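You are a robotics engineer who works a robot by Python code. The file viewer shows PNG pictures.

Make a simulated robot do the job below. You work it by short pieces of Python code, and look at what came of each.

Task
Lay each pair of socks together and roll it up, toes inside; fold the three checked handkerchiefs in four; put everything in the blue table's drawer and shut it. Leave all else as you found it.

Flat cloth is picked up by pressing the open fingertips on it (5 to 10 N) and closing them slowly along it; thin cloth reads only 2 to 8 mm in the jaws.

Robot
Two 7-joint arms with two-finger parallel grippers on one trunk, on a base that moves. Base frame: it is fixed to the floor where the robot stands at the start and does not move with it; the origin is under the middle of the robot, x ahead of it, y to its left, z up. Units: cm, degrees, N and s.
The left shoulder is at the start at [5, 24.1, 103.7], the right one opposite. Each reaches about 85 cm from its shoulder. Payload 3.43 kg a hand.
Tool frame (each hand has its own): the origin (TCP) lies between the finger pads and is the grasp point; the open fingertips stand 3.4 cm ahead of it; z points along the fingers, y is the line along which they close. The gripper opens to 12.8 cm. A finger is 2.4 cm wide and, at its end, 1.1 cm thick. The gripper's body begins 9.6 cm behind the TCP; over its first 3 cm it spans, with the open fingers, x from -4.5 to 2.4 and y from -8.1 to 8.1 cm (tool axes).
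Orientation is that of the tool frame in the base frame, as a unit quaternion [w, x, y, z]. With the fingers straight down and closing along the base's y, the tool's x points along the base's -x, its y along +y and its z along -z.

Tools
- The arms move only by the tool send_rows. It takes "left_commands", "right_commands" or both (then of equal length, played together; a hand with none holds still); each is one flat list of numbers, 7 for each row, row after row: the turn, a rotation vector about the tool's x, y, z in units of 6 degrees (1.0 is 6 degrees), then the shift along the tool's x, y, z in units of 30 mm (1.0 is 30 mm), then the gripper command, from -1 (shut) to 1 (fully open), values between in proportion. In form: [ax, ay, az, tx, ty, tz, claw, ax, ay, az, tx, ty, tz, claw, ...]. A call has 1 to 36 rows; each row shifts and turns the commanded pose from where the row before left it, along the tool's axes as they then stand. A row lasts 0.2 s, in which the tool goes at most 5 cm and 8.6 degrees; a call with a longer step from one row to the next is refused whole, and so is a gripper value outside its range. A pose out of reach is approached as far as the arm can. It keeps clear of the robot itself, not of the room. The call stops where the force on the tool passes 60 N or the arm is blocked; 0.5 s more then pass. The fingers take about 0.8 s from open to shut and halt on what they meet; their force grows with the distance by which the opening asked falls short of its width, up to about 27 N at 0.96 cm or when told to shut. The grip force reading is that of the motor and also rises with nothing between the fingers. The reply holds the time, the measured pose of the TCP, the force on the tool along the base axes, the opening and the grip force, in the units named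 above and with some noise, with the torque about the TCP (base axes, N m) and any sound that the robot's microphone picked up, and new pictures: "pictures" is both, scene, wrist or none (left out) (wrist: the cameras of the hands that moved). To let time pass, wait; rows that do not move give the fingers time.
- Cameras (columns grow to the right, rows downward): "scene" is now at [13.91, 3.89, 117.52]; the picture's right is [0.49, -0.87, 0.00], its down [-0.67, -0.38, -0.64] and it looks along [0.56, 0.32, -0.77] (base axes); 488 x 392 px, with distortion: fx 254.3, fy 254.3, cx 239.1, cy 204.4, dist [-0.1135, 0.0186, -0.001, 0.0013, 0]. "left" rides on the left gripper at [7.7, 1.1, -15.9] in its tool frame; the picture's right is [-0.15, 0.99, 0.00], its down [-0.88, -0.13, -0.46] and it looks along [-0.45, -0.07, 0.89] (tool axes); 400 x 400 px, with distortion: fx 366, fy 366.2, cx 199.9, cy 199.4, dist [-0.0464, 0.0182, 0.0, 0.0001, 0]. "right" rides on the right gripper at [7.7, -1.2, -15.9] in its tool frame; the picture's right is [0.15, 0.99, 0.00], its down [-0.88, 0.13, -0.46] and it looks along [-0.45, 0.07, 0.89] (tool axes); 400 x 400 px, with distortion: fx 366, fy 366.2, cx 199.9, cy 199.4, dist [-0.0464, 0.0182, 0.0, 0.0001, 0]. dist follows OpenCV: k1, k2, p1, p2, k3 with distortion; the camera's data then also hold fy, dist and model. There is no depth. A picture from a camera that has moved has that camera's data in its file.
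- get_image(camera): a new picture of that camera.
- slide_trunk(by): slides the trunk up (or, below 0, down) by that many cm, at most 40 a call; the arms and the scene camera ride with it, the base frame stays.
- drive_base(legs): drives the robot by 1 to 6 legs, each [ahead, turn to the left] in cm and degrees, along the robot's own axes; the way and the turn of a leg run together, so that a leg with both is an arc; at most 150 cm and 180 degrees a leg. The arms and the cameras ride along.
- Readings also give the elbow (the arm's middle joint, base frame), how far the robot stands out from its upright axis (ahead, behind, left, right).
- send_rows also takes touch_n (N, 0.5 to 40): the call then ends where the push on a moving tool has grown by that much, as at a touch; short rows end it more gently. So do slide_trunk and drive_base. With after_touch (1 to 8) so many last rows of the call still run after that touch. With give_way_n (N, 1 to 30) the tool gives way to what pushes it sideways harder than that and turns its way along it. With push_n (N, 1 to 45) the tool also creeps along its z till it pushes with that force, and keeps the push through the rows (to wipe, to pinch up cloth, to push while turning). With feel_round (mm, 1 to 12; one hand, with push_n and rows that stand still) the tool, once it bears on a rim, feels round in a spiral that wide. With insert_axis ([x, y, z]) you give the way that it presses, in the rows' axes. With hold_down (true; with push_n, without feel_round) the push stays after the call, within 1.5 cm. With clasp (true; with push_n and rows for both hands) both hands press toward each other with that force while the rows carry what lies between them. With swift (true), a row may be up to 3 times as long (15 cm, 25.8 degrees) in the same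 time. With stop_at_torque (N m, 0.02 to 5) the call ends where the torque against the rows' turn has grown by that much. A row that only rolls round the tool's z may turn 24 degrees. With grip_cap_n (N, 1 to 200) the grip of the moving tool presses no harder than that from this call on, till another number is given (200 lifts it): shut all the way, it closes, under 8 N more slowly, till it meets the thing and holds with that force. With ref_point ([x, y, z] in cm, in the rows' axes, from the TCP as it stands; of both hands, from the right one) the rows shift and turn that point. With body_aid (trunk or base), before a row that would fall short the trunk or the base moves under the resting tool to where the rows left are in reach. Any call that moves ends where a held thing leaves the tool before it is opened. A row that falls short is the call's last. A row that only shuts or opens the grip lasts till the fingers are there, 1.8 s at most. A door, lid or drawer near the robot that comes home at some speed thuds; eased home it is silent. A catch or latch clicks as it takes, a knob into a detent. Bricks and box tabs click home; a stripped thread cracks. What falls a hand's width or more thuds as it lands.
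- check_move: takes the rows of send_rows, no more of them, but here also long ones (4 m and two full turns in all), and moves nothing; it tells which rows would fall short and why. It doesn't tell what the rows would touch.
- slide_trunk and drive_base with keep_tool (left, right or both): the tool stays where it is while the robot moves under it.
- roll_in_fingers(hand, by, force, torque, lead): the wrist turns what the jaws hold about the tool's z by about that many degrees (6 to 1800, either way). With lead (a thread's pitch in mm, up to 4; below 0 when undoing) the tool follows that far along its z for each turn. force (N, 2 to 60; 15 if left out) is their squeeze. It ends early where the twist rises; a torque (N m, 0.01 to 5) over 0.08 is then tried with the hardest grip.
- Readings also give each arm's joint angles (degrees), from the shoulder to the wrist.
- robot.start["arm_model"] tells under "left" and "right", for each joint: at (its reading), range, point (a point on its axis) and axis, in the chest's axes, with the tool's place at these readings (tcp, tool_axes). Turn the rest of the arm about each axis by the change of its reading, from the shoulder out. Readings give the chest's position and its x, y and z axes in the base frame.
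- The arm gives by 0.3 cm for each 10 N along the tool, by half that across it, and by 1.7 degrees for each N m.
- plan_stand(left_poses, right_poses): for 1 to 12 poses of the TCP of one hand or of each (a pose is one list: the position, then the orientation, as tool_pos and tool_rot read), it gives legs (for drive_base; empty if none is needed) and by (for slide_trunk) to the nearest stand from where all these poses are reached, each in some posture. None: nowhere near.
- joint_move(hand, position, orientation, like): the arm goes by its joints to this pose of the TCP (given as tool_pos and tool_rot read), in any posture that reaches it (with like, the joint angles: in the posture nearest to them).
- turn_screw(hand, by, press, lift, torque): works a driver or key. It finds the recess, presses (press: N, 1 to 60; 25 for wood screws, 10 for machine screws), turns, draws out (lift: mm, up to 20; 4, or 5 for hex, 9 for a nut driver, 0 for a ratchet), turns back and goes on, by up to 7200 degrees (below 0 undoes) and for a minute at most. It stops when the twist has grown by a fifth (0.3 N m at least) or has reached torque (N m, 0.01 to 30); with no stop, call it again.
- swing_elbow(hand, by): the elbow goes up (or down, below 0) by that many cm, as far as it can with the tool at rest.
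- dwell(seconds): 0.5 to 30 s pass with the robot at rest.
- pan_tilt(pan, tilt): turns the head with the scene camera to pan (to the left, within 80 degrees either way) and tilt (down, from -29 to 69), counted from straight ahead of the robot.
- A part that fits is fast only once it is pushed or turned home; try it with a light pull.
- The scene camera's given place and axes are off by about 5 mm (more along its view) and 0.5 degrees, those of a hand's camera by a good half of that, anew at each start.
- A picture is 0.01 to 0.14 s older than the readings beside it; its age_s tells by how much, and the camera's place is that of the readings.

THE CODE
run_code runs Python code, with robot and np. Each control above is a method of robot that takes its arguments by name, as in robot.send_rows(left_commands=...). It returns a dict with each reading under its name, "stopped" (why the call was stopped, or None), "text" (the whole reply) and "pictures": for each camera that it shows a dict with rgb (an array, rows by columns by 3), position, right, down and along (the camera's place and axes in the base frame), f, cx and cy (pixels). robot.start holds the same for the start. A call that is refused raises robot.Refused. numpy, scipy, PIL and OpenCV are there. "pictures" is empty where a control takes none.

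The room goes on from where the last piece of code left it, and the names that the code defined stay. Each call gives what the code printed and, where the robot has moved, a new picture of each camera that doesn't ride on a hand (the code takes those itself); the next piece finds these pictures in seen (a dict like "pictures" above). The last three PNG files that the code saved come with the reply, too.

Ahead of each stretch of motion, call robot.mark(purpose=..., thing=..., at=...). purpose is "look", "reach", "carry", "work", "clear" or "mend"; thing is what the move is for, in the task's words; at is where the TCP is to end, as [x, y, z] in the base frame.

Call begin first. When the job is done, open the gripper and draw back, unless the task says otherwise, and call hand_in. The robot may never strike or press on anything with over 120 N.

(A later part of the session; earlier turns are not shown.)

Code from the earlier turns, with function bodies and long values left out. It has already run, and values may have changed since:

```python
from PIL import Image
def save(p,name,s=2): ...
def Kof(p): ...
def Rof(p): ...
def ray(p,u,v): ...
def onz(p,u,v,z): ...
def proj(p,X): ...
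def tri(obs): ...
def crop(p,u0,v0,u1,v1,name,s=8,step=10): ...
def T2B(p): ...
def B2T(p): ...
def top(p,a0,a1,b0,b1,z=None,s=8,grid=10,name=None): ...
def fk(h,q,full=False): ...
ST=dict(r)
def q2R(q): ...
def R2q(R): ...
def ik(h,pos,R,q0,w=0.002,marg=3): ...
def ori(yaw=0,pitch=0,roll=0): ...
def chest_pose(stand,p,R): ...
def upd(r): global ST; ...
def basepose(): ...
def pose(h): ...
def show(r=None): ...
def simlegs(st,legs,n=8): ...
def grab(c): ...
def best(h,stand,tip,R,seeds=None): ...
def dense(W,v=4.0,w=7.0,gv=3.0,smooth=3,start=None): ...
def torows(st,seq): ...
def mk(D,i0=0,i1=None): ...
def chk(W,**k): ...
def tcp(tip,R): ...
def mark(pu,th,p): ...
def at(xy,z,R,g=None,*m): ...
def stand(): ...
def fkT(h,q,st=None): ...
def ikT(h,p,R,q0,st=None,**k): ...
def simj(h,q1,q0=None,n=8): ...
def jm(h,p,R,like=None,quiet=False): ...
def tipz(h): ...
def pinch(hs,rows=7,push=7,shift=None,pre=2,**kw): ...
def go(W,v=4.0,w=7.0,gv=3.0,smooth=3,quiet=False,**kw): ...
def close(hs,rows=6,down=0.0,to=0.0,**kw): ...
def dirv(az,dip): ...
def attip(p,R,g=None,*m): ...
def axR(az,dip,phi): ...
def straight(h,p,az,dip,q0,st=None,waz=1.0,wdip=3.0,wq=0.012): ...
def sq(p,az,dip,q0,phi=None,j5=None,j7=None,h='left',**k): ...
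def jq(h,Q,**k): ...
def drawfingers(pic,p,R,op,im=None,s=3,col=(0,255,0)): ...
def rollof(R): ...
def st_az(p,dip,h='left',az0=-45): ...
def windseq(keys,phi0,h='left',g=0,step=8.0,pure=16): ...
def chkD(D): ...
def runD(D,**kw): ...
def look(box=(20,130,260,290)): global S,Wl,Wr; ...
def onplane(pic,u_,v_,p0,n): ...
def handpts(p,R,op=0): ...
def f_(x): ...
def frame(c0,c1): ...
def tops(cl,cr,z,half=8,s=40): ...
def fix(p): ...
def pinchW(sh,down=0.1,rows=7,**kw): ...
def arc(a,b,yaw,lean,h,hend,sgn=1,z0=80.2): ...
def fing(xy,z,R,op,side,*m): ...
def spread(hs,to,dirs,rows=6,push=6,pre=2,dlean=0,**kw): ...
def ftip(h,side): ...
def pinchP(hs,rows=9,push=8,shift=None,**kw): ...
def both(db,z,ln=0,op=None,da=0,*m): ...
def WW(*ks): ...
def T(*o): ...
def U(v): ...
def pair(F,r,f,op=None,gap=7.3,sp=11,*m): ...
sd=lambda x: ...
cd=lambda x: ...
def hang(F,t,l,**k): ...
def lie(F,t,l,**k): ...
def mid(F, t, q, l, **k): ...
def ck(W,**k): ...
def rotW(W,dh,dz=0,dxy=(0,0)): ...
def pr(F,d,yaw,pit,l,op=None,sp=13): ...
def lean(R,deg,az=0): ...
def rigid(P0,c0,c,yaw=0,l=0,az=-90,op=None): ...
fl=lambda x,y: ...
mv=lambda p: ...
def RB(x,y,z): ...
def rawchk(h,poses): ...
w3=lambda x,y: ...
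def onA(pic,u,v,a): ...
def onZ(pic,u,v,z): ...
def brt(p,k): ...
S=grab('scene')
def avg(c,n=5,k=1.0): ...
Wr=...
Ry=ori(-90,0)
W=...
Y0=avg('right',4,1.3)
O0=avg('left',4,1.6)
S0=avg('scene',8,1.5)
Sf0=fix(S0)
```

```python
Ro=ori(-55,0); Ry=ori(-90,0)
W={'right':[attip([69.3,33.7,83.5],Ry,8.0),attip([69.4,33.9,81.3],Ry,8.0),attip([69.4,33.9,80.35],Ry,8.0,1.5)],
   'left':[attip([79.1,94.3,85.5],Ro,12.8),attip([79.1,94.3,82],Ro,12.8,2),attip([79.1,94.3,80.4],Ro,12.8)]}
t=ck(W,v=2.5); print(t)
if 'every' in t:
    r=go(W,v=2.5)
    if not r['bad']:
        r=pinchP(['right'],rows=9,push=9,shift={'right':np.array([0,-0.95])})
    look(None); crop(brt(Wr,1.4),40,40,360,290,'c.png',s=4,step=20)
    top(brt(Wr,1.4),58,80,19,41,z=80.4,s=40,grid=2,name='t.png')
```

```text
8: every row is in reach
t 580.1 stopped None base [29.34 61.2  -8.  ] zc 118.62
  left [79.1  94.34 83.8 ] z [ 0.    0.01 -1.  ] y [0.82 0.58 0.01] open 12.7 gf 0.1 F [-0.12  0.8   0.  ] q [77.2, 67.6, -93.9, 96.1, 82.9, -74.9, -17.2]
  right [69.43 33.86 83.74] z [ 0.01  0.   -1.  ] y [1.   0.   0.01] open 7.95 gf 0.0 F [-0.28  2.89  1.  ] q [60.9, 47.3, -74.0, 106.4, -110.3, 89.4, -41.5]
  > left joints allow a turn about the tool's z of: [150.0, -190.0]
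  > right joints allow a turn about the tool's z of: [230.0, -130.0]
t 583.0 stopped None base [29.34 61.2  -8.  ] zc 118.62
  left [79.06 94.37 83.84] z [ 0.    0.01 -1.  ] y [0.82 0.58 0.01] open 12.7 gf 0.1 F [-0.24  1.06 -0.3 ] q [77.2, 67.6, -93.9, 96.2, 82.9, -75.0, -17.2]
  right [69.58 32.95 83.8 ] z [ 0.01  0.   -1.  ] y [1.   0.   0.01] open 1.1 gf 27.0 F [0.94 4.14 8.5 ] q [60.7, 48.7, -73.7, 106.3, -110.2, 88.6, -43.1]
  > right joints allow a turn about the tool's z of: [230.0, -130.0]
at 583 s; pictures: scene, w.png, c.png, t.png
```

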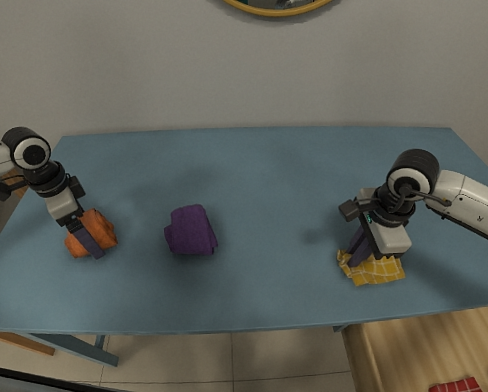

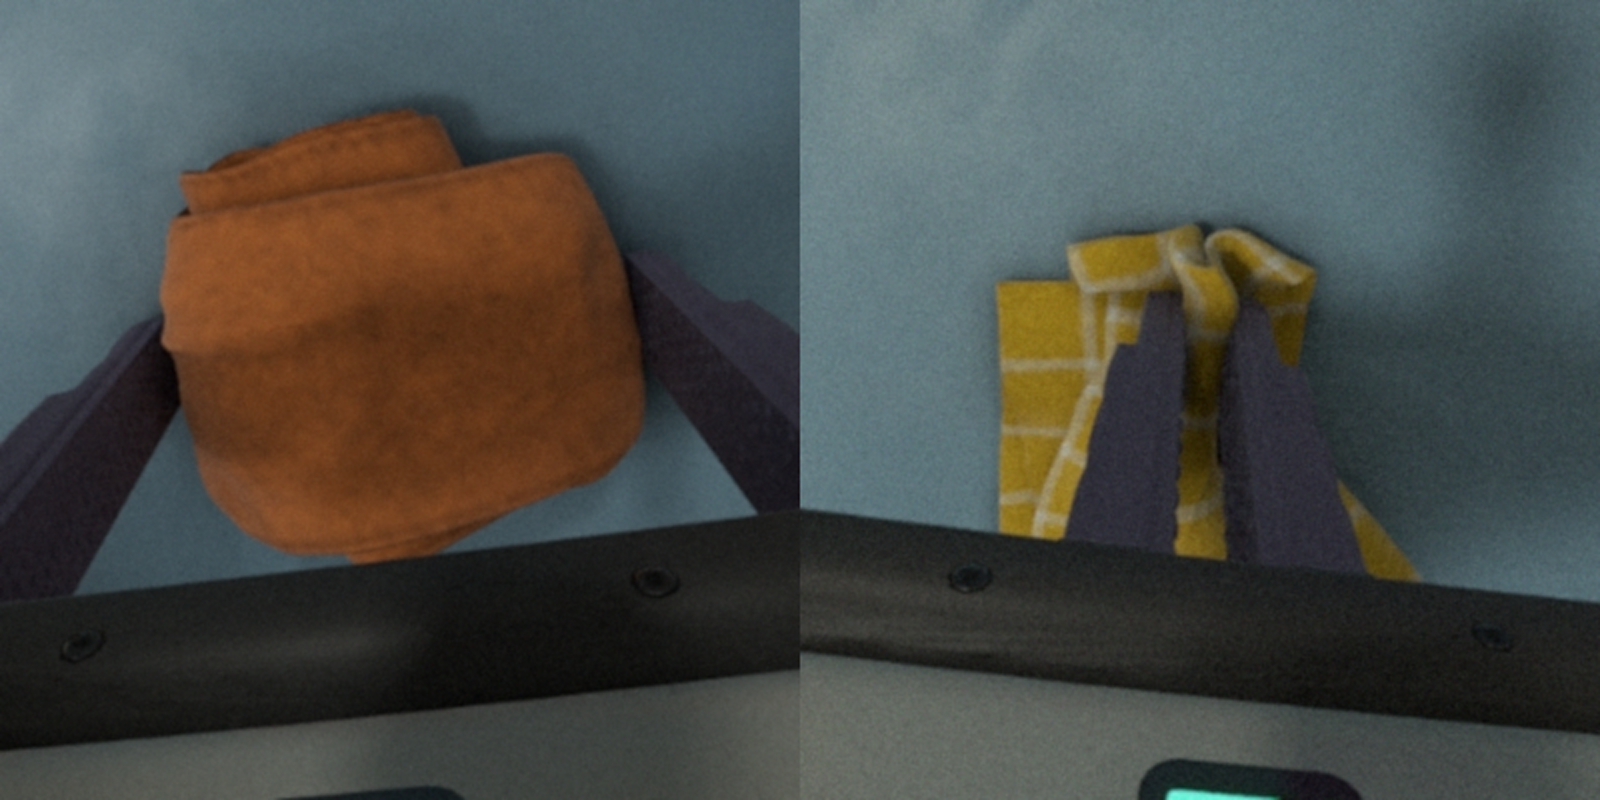

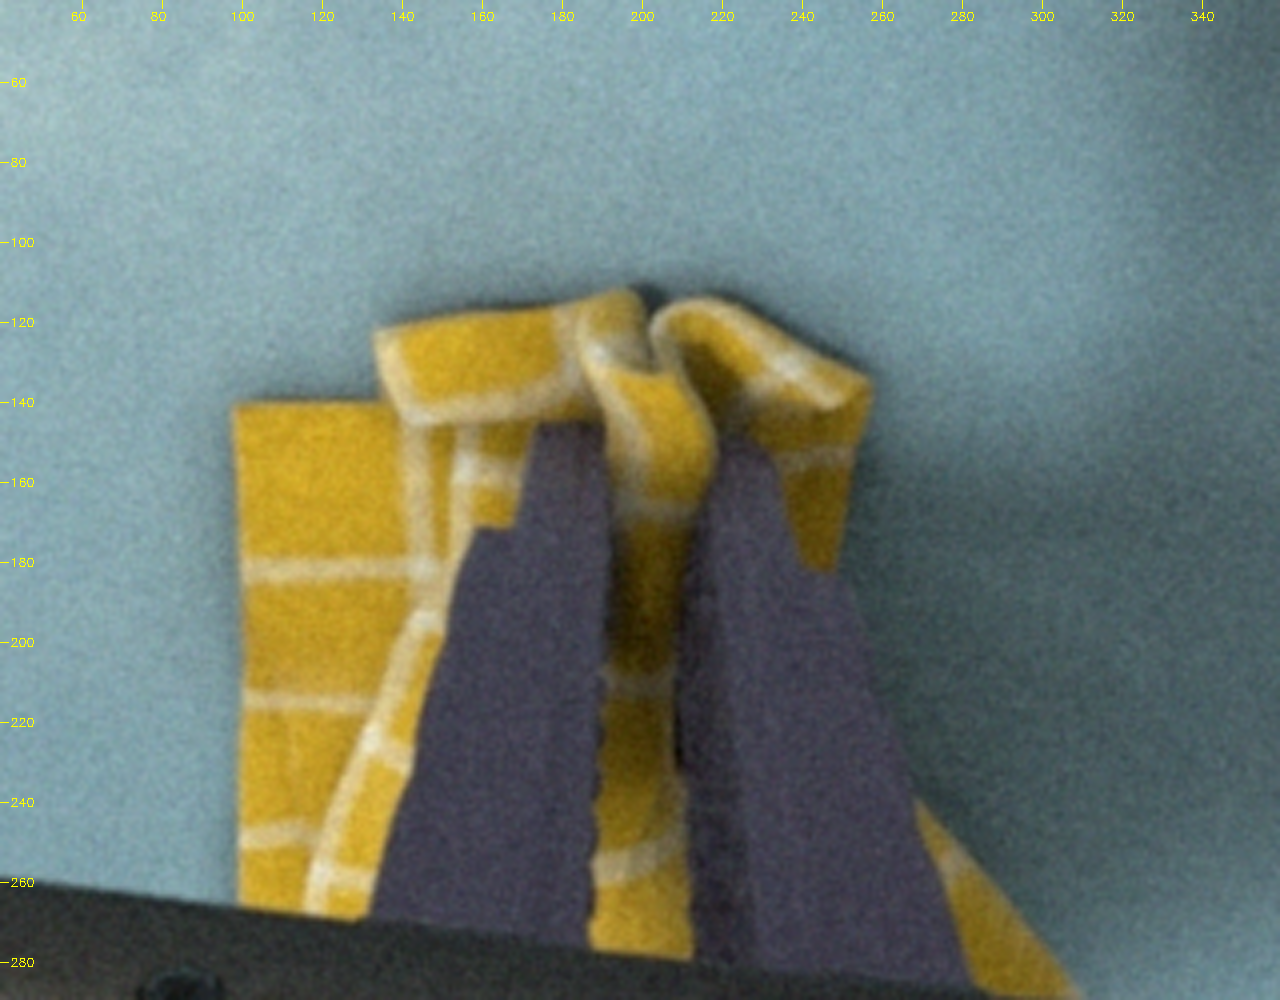

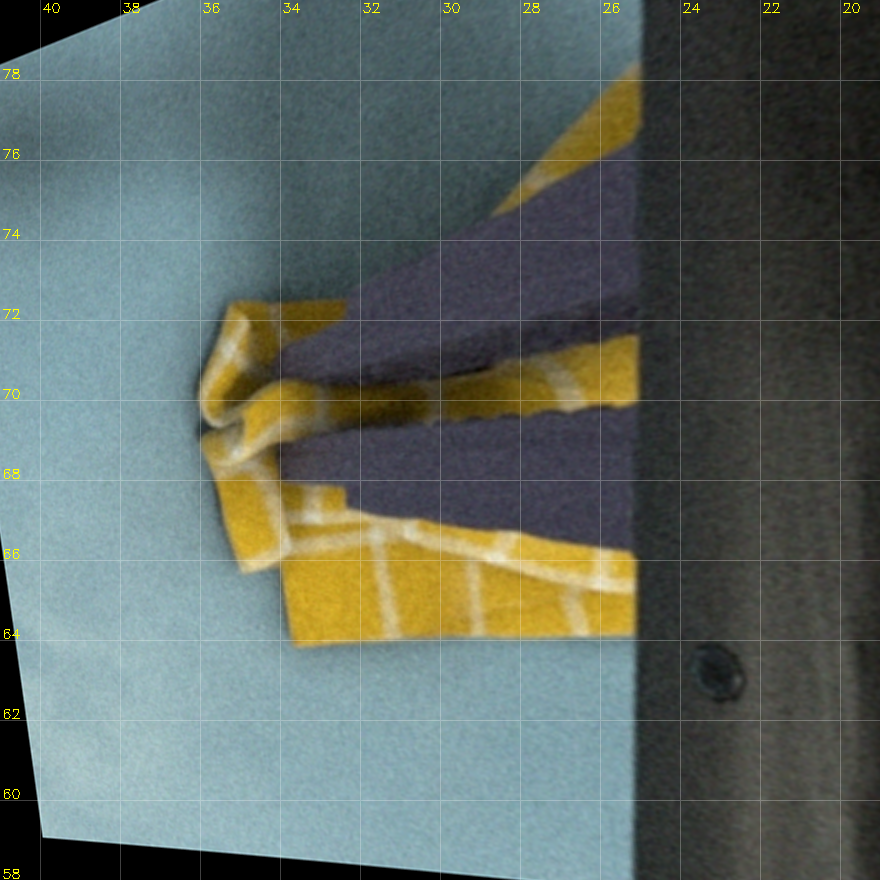

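```python
mark('reach','roll of orange socks',pose('left')[0])
r=go({'left':[(None,None,5.0,7)]},smooth=1)
look(None); S0=avg('scene',4,1.5); crop(S0,45,185,130,270,'c.png',s=11,step=10)
```

```text
t 596.2 stopped None base [29.34 61.2  -8.  ] zc 118.62
  left [79.06 94.44 83.88] z [ 0.  0. -1.] y [0.82 0.57 0.  ] open 5.05 gf 0.9 F [ 0.22  1.41 -0.8 ] q [77.0, 67.8, -93.6, 96.1, 83.2, -74.9, -17.9]
  right [69.59 32.95 83.8 ] z [ 0.01  0.   -1.  ] y [1.   0.   0.01] open 1.1 gf 27.2 F [0.85 4.17 8.3 ] q [60.8, 48.7, -73.7, 106.2, -110.2, 88.6, -43.0]
  > left joints allow a turn about the tool's z of: [150.0, -190.0]
at 596 s; pictures: scene, w.png, c.png
```

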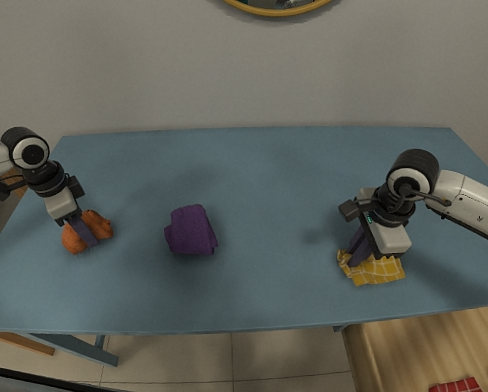

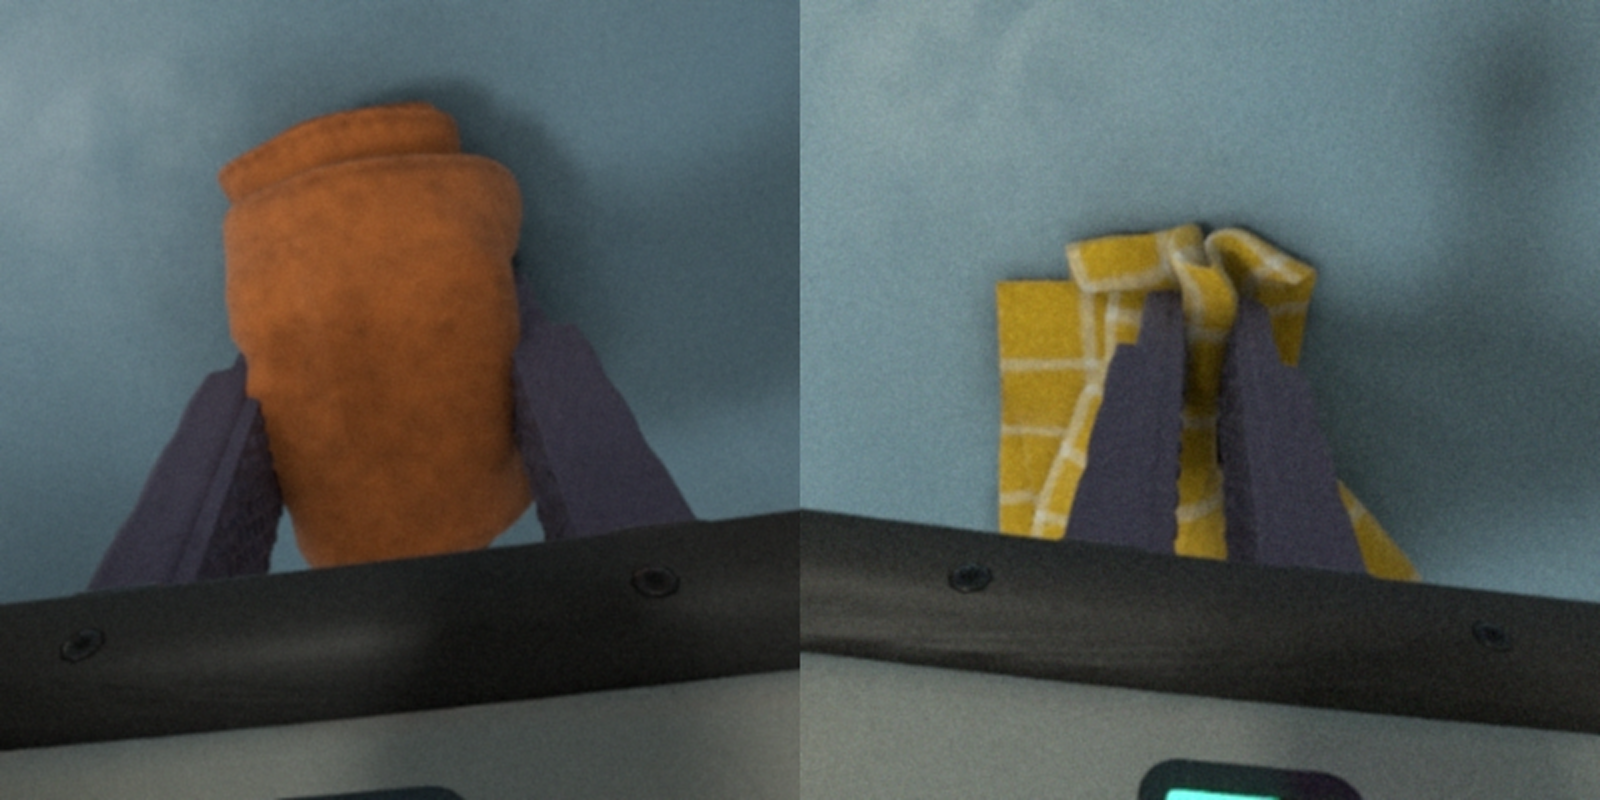

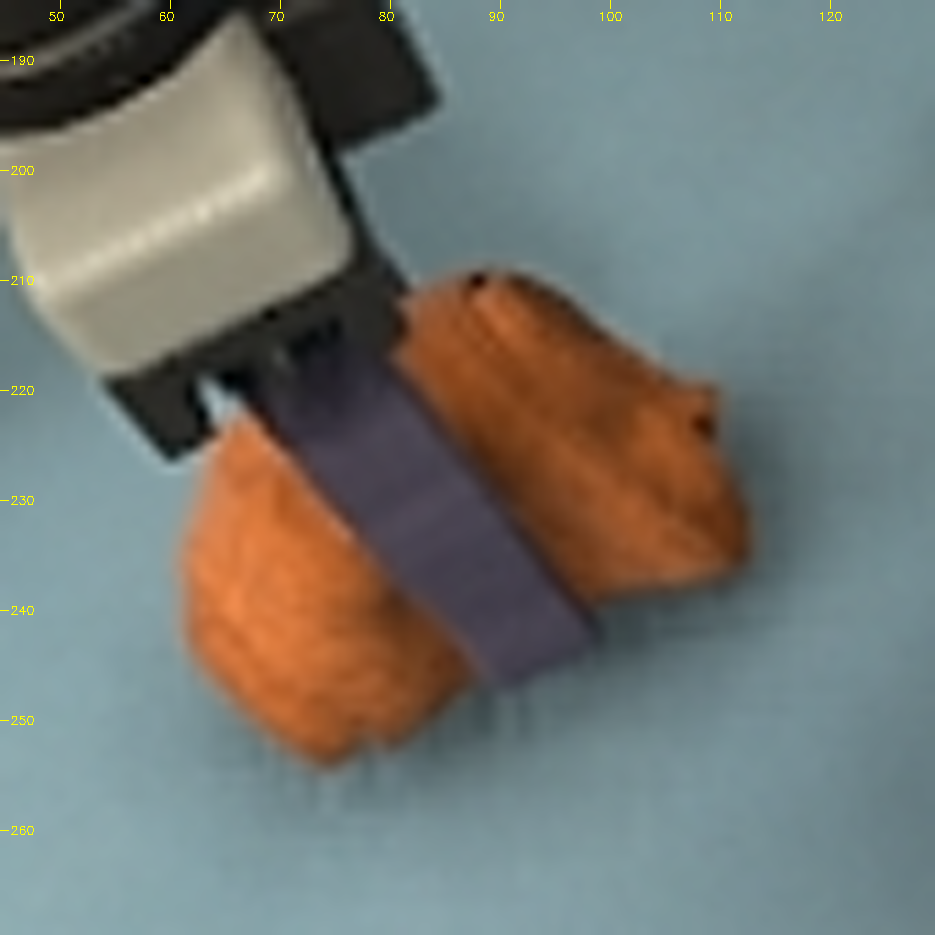

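```python
pl,Rl=pose('left'); pr,Rr_=pose('right')
mark('carry','yellow handkerchief and orange socks',[38.3,27.3,66])
W={'left':[(pl+[0,0,0.3],Rl,3.8,2),(pl+[0,0,0.6],Rl,3.8,2),(pl+[0,0,8],Rl,3.8)],
   'right':[(pr+[0,0,0.5],Rr_,0),(pr+[0,0,1.5],Rr_,0),(pr+[0,0,8],Rr_,0)]}
r=go(W,v=1.8)
look(None); S0=avg('scene',4,1.5); crop(S0,20,170,130,280,'c.png',s=9,step=10); crop(S0,335,200,455,310,'c2.png',s=9,step=10)
```

```text
t 599.3 stopped None base [29.34 61.2  -8.  ] zc 118.62
  left [79.06 94.34 91.86] z [ 0.    0.01 -1.  ] y [0.82 0.57 0.01] open 3.77 gf 1.2 F [-0.28  1.5  -0.7 ] q [83.8, 70.2, -88.0, 99.9, 86.8, -86.6, -17.4]
  right [69.55 32.86 91.25] z [ 0.  0. -1.] y [1. 0. 0.] open 1.04 gf 26.9 F [ 0.11  1.67 -1.2 ] q [67.9, 49.3, -69.3, 109.4, -102.5, 97.9, -41.4]
  > left joints allow a turn about the tool's z of: [150.0, -190.0]
  > right joints allow a turn about the tool's z of: [220.0, -130.0]
at 604 s; pictures: scene, w.png, c.png, c2.png
```

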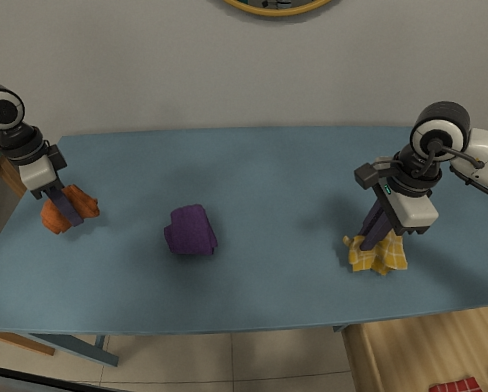

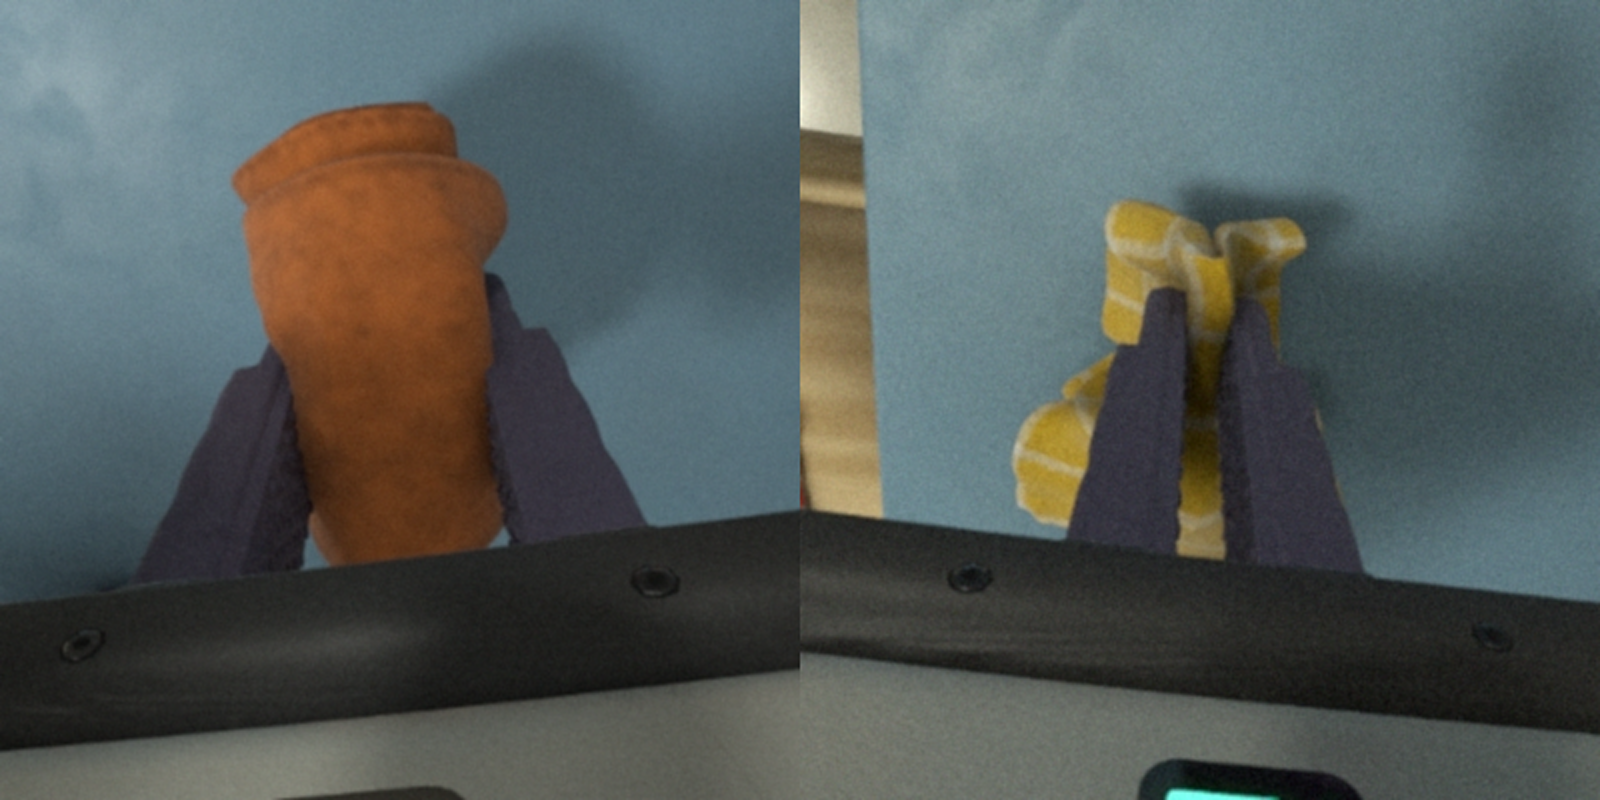

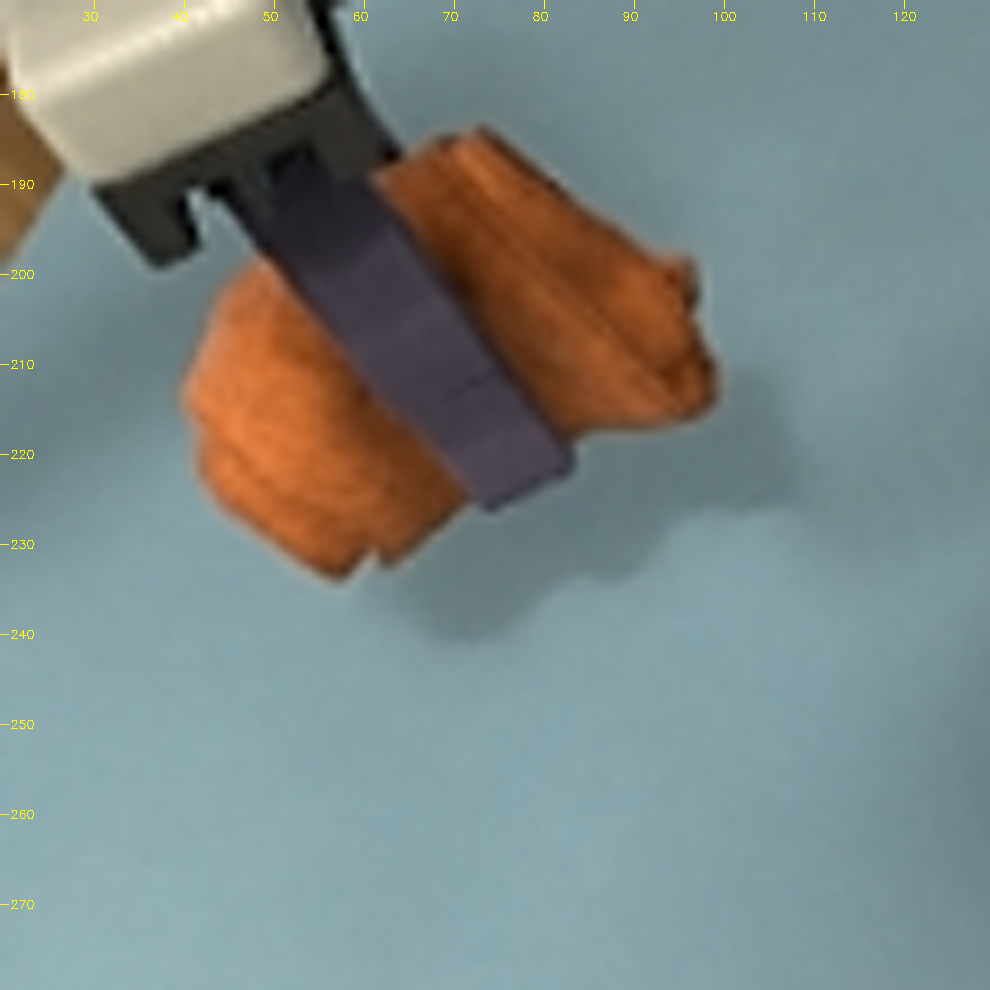

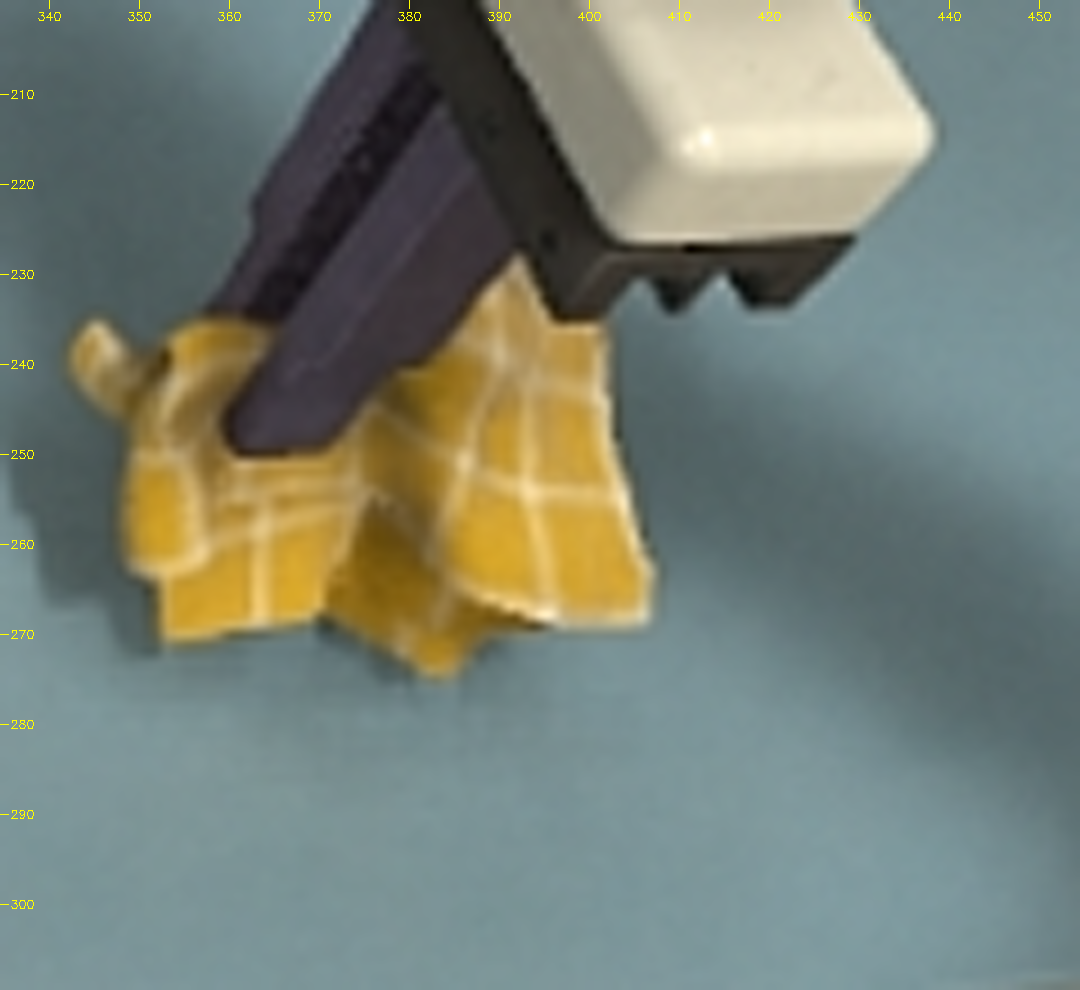

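```python
pl,Rl=pose('left'); pr,Rr_=pose('right')
W={'left':[(pl+[0,0,2],Rl,3.0,2)],'right':[(pr+[0,0,3.5],Rr_,0)]}
r=go(W,v=1.8)
print(fkT('right',np.array(ST['right_joint angles']))[2][3],fkT('left',np.array(ST['left_joint angles']))[2][3])
r=upd(robot.drive_base(legs=[[0,-53]])); show(r)
look(None)
```

```text
t 609.2 stopped None base [29.34 61.2  -8.  ] zc 118.62
  left [79.07 94.32 93.87] z [ 0.    0.01 -1.  ] y [0.82 0.57 0.01] open 3.07 gf 3.0 F [ 0.75  1.11 -1.1 ] q [85.5, 70.3, -86.6, 100.2, 87.9, -89.4, -17.4]
  right [69.56 32.85 94.76] z [ 0. -0. -1.] y [1. 0. 0.] open 1.04 gf 26.4 F [-0.75  0.83 -1.4 ] q [71.3, 49.1, -67.1, 109.8, -98.8, 101.9, -40.6]
  > left joints allow a turn about the tool's z of: [150.0, -190.0]
  > right joints allow a turn about the tool's z of: [210.0, -130.0]
[ 48.44  11.72 112.4 ] [ 53.79 110.91 117.77]
t 612.5 stopped None base [ 29.6   60.97 -60.8 ] zc 118.62
  left [85.91 41.73 93.86] z [ 0.01 -0.   -1.  ] y [ 0.95 -0.31  0.01] open 3.04 gf 2.6 F [ 0.72  0.47 -0.4 ] q [85.4, 70.4, -86.5, 100.2, 87.9, -89.5, -17.4]
  right [31.13 12.26 94.71] z [ 0. -0. -1.] y [ 0.6 -0.8  0. ] open 1.04 gf 26.7 F [0.14 0.37 0.  ] q [71.3, 48.9, -67.2, 109.8, -98.9, 101.9, -40.1]
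at 613 s; pictures: scene, w.png
```

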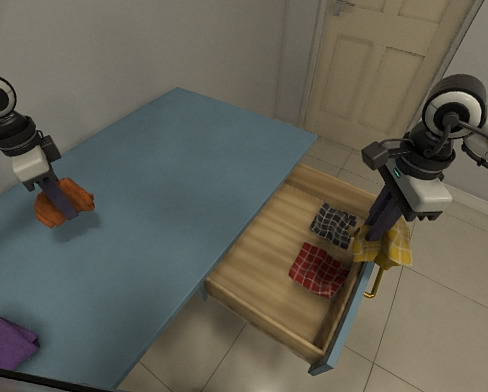

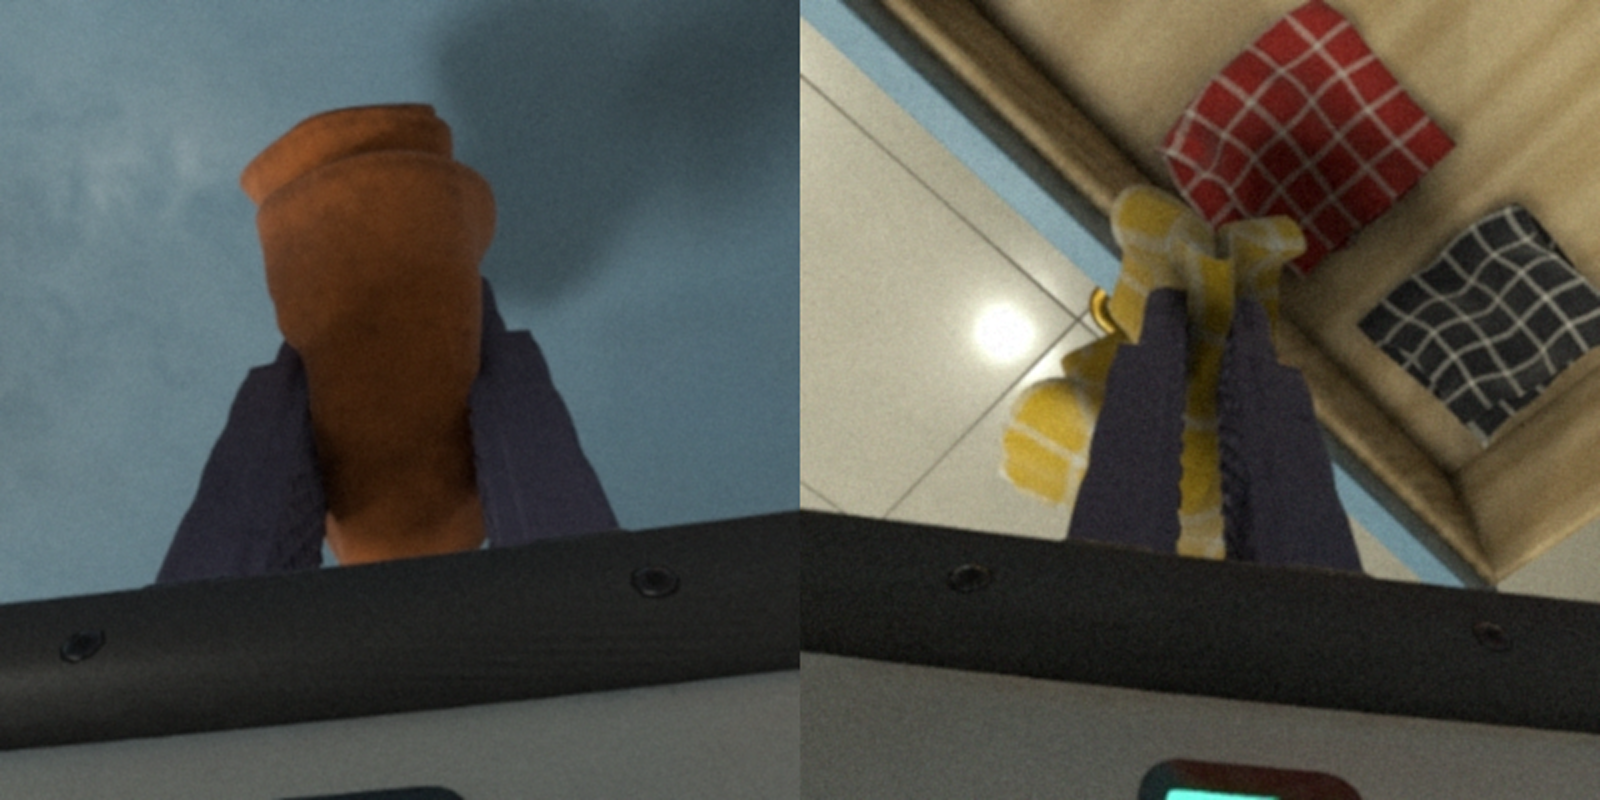

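```python
Sf=fix(S)
crop(brt(S,1.4),190,150,420,385,'c.png',s=5,step=20)
print('floor corner',onZ(Wr,328,236,62.1),'red corner',onZ(Wr,328,73,63.5))
a=top(brt(Sf,1.4),18,66,-26,40,z=73.2,s=10,grid=5)
b=top(brt(Sf,1.4),18,66,-26,40,z=62.3,s=10,grid=5)
c=top(brt(Sf,1.4),18,66,-26,40,z=80.05,s=10,grid=5)
d=top(brt(Wr,1.4),18,66,-26,40,z=62.3,s=10,grid=5)
Image.fromarray(np.vstack([np.hstack([a,b]),np.hstack([c,d])])).save('t.png')
```

```text
floor corner [ 28.82 -18.91  62.1 ] red corner [43.26  1.82 63.5 ]
at 613 s; pictures: c.png, t.png
```

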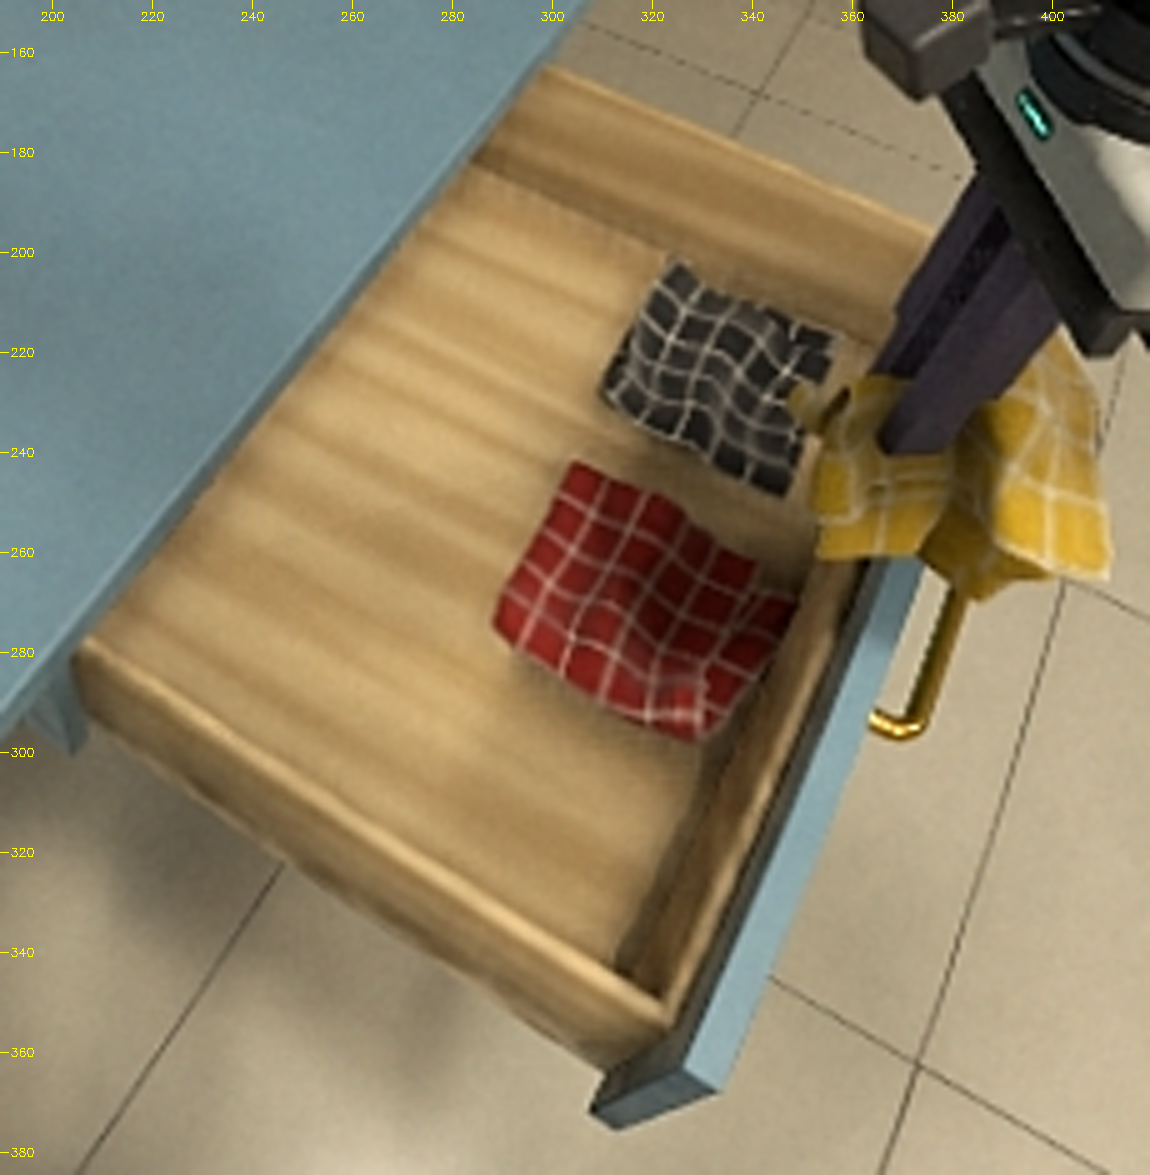

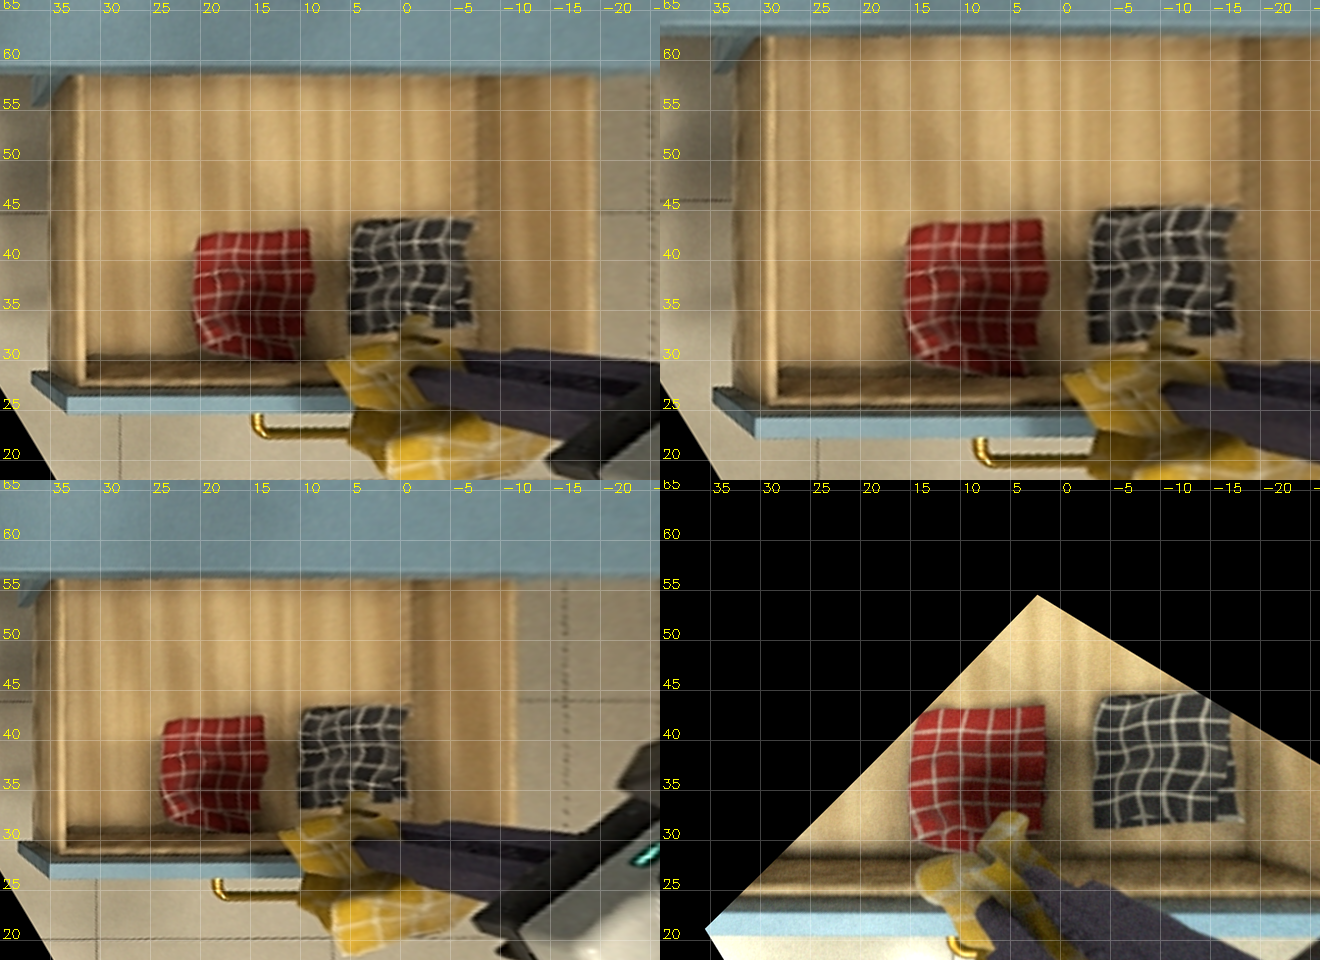

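```python
Ry=ori(-90,0)
W={'right':[attip([36,20,88],ori(-102,0),0),attip([36.6,22.4,80],Ry,0),attip([36.5,22.4,71.5],Ry,0,3.5),attip([37.8,25.2,67],Ry,0,4)]}
t=ck(W,v=3.0); print(t)
print(ck({'right':W['right']+[attip([39,27.5,62],Ry,0)]}))
if 'every' in t:
    mark('carry','yellow handkerchief',[39,27.5,65.7])
    r=go(W,v=3.0); look(None)
    print(fkT('right',np.array(ST['right_joint angles']))[2][3])
    crop(brt(S,1.4),220,220,370,370,'c.png',s=7,step=20)
```

```text
19: every row is in reach
19: every row is in reach
t 617.3 stopped None base [ 29.6   60.98 -60.8 ] zc 118.62
  left [85.9  41.72 93.86] z [ 0.01 -0.   -1.  ] y [ 0.95 -0.31  0.01] open 3.04 gf 2.8 F [ 0.72  0.47 -0.3 ] q [85.4, 70.3, -86.5, 100.2, 87.9, -89.5, -17.4]
  right [37.83 25.12 70.37] z [ 0.  0. -1.] y [ 1.   -0.01  0.  ] open 1.04 gf 26.4 F [0.31 0.52 0.4 ] q [50.8, 30.9, -89.7, 102.2, -127.6, 78.2, -75.3]
  > right joints allow a turn about the tool's z of: [280.0, -110.0]
[  9.04  19.22 101.16]
at 617 s; pictures: scene, w.png, c.png
```

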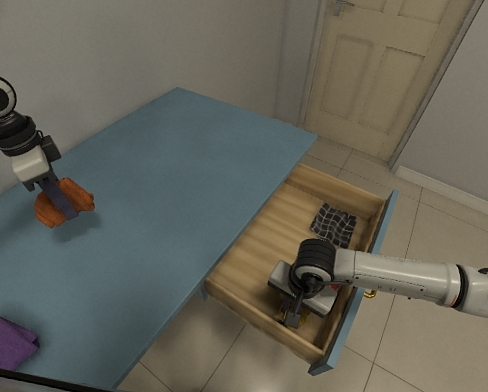

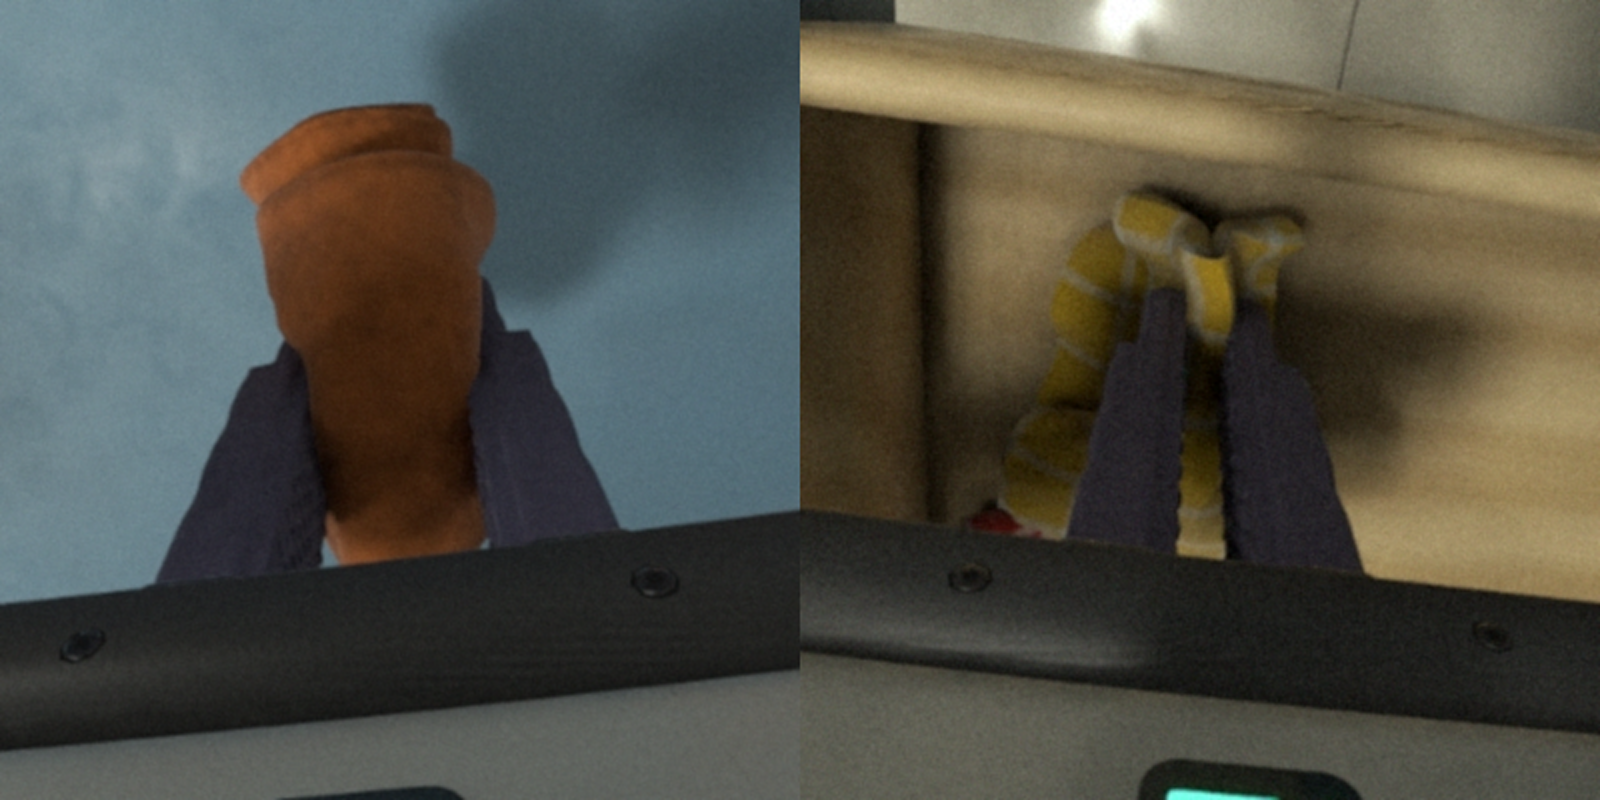

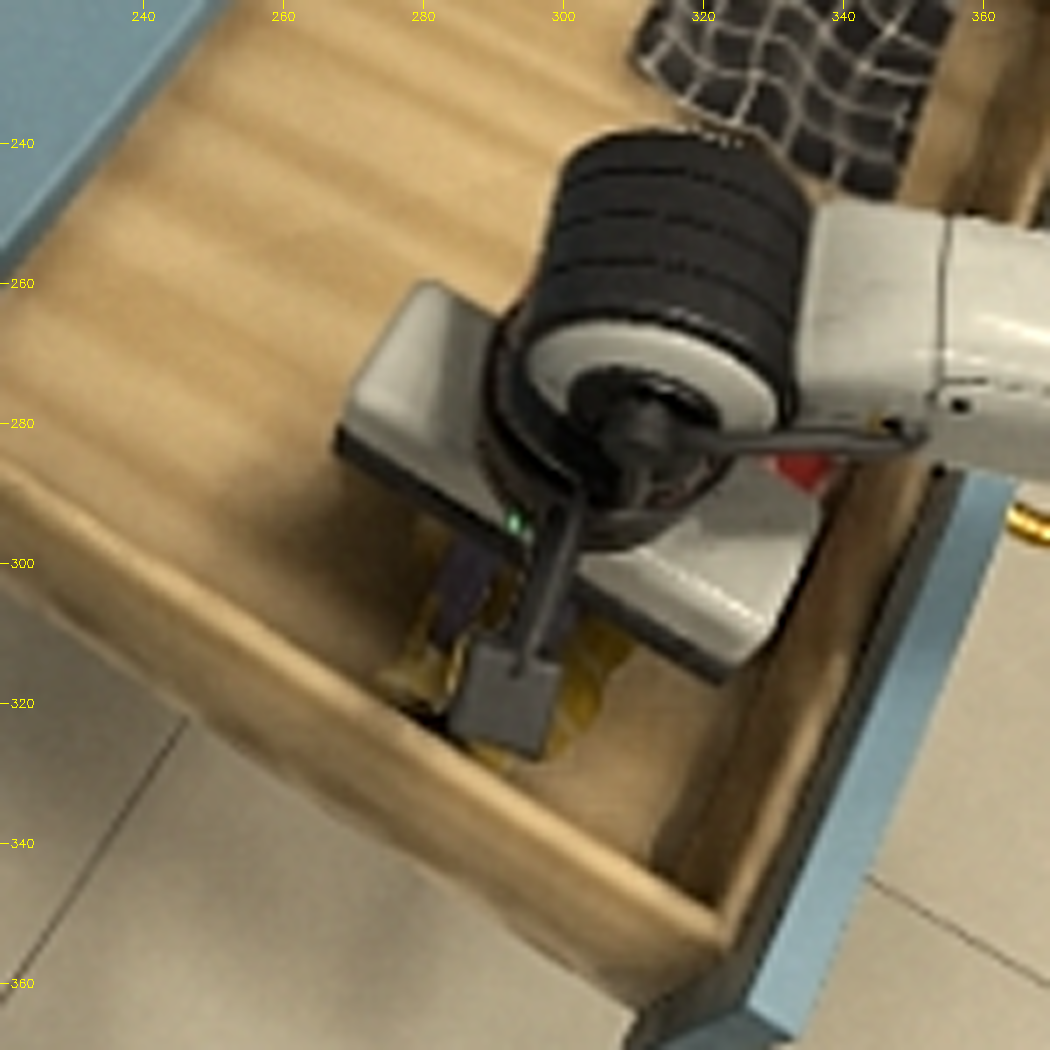

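```python
A1=avg('right',6,2.6)
crop(A1,80,80,280,280,'c.png',s=6,step=20)
print(onZ(A1,126,155,63.5),onZ(A1,153,112,63.5),onZ(A1,104,215,63.5),'wall',onA(A1,60,61,28.4), onZ(A1,200,77,73.2))
```

```text
[33.08 23.88 63.5 ] [34.6  26.96 63.5 ] [31.74 19.11 63.5 ] wall [28.4  29.02 62.06] [36.96 30.9  73.2 ]
at 617 s; pictures: c.png
```

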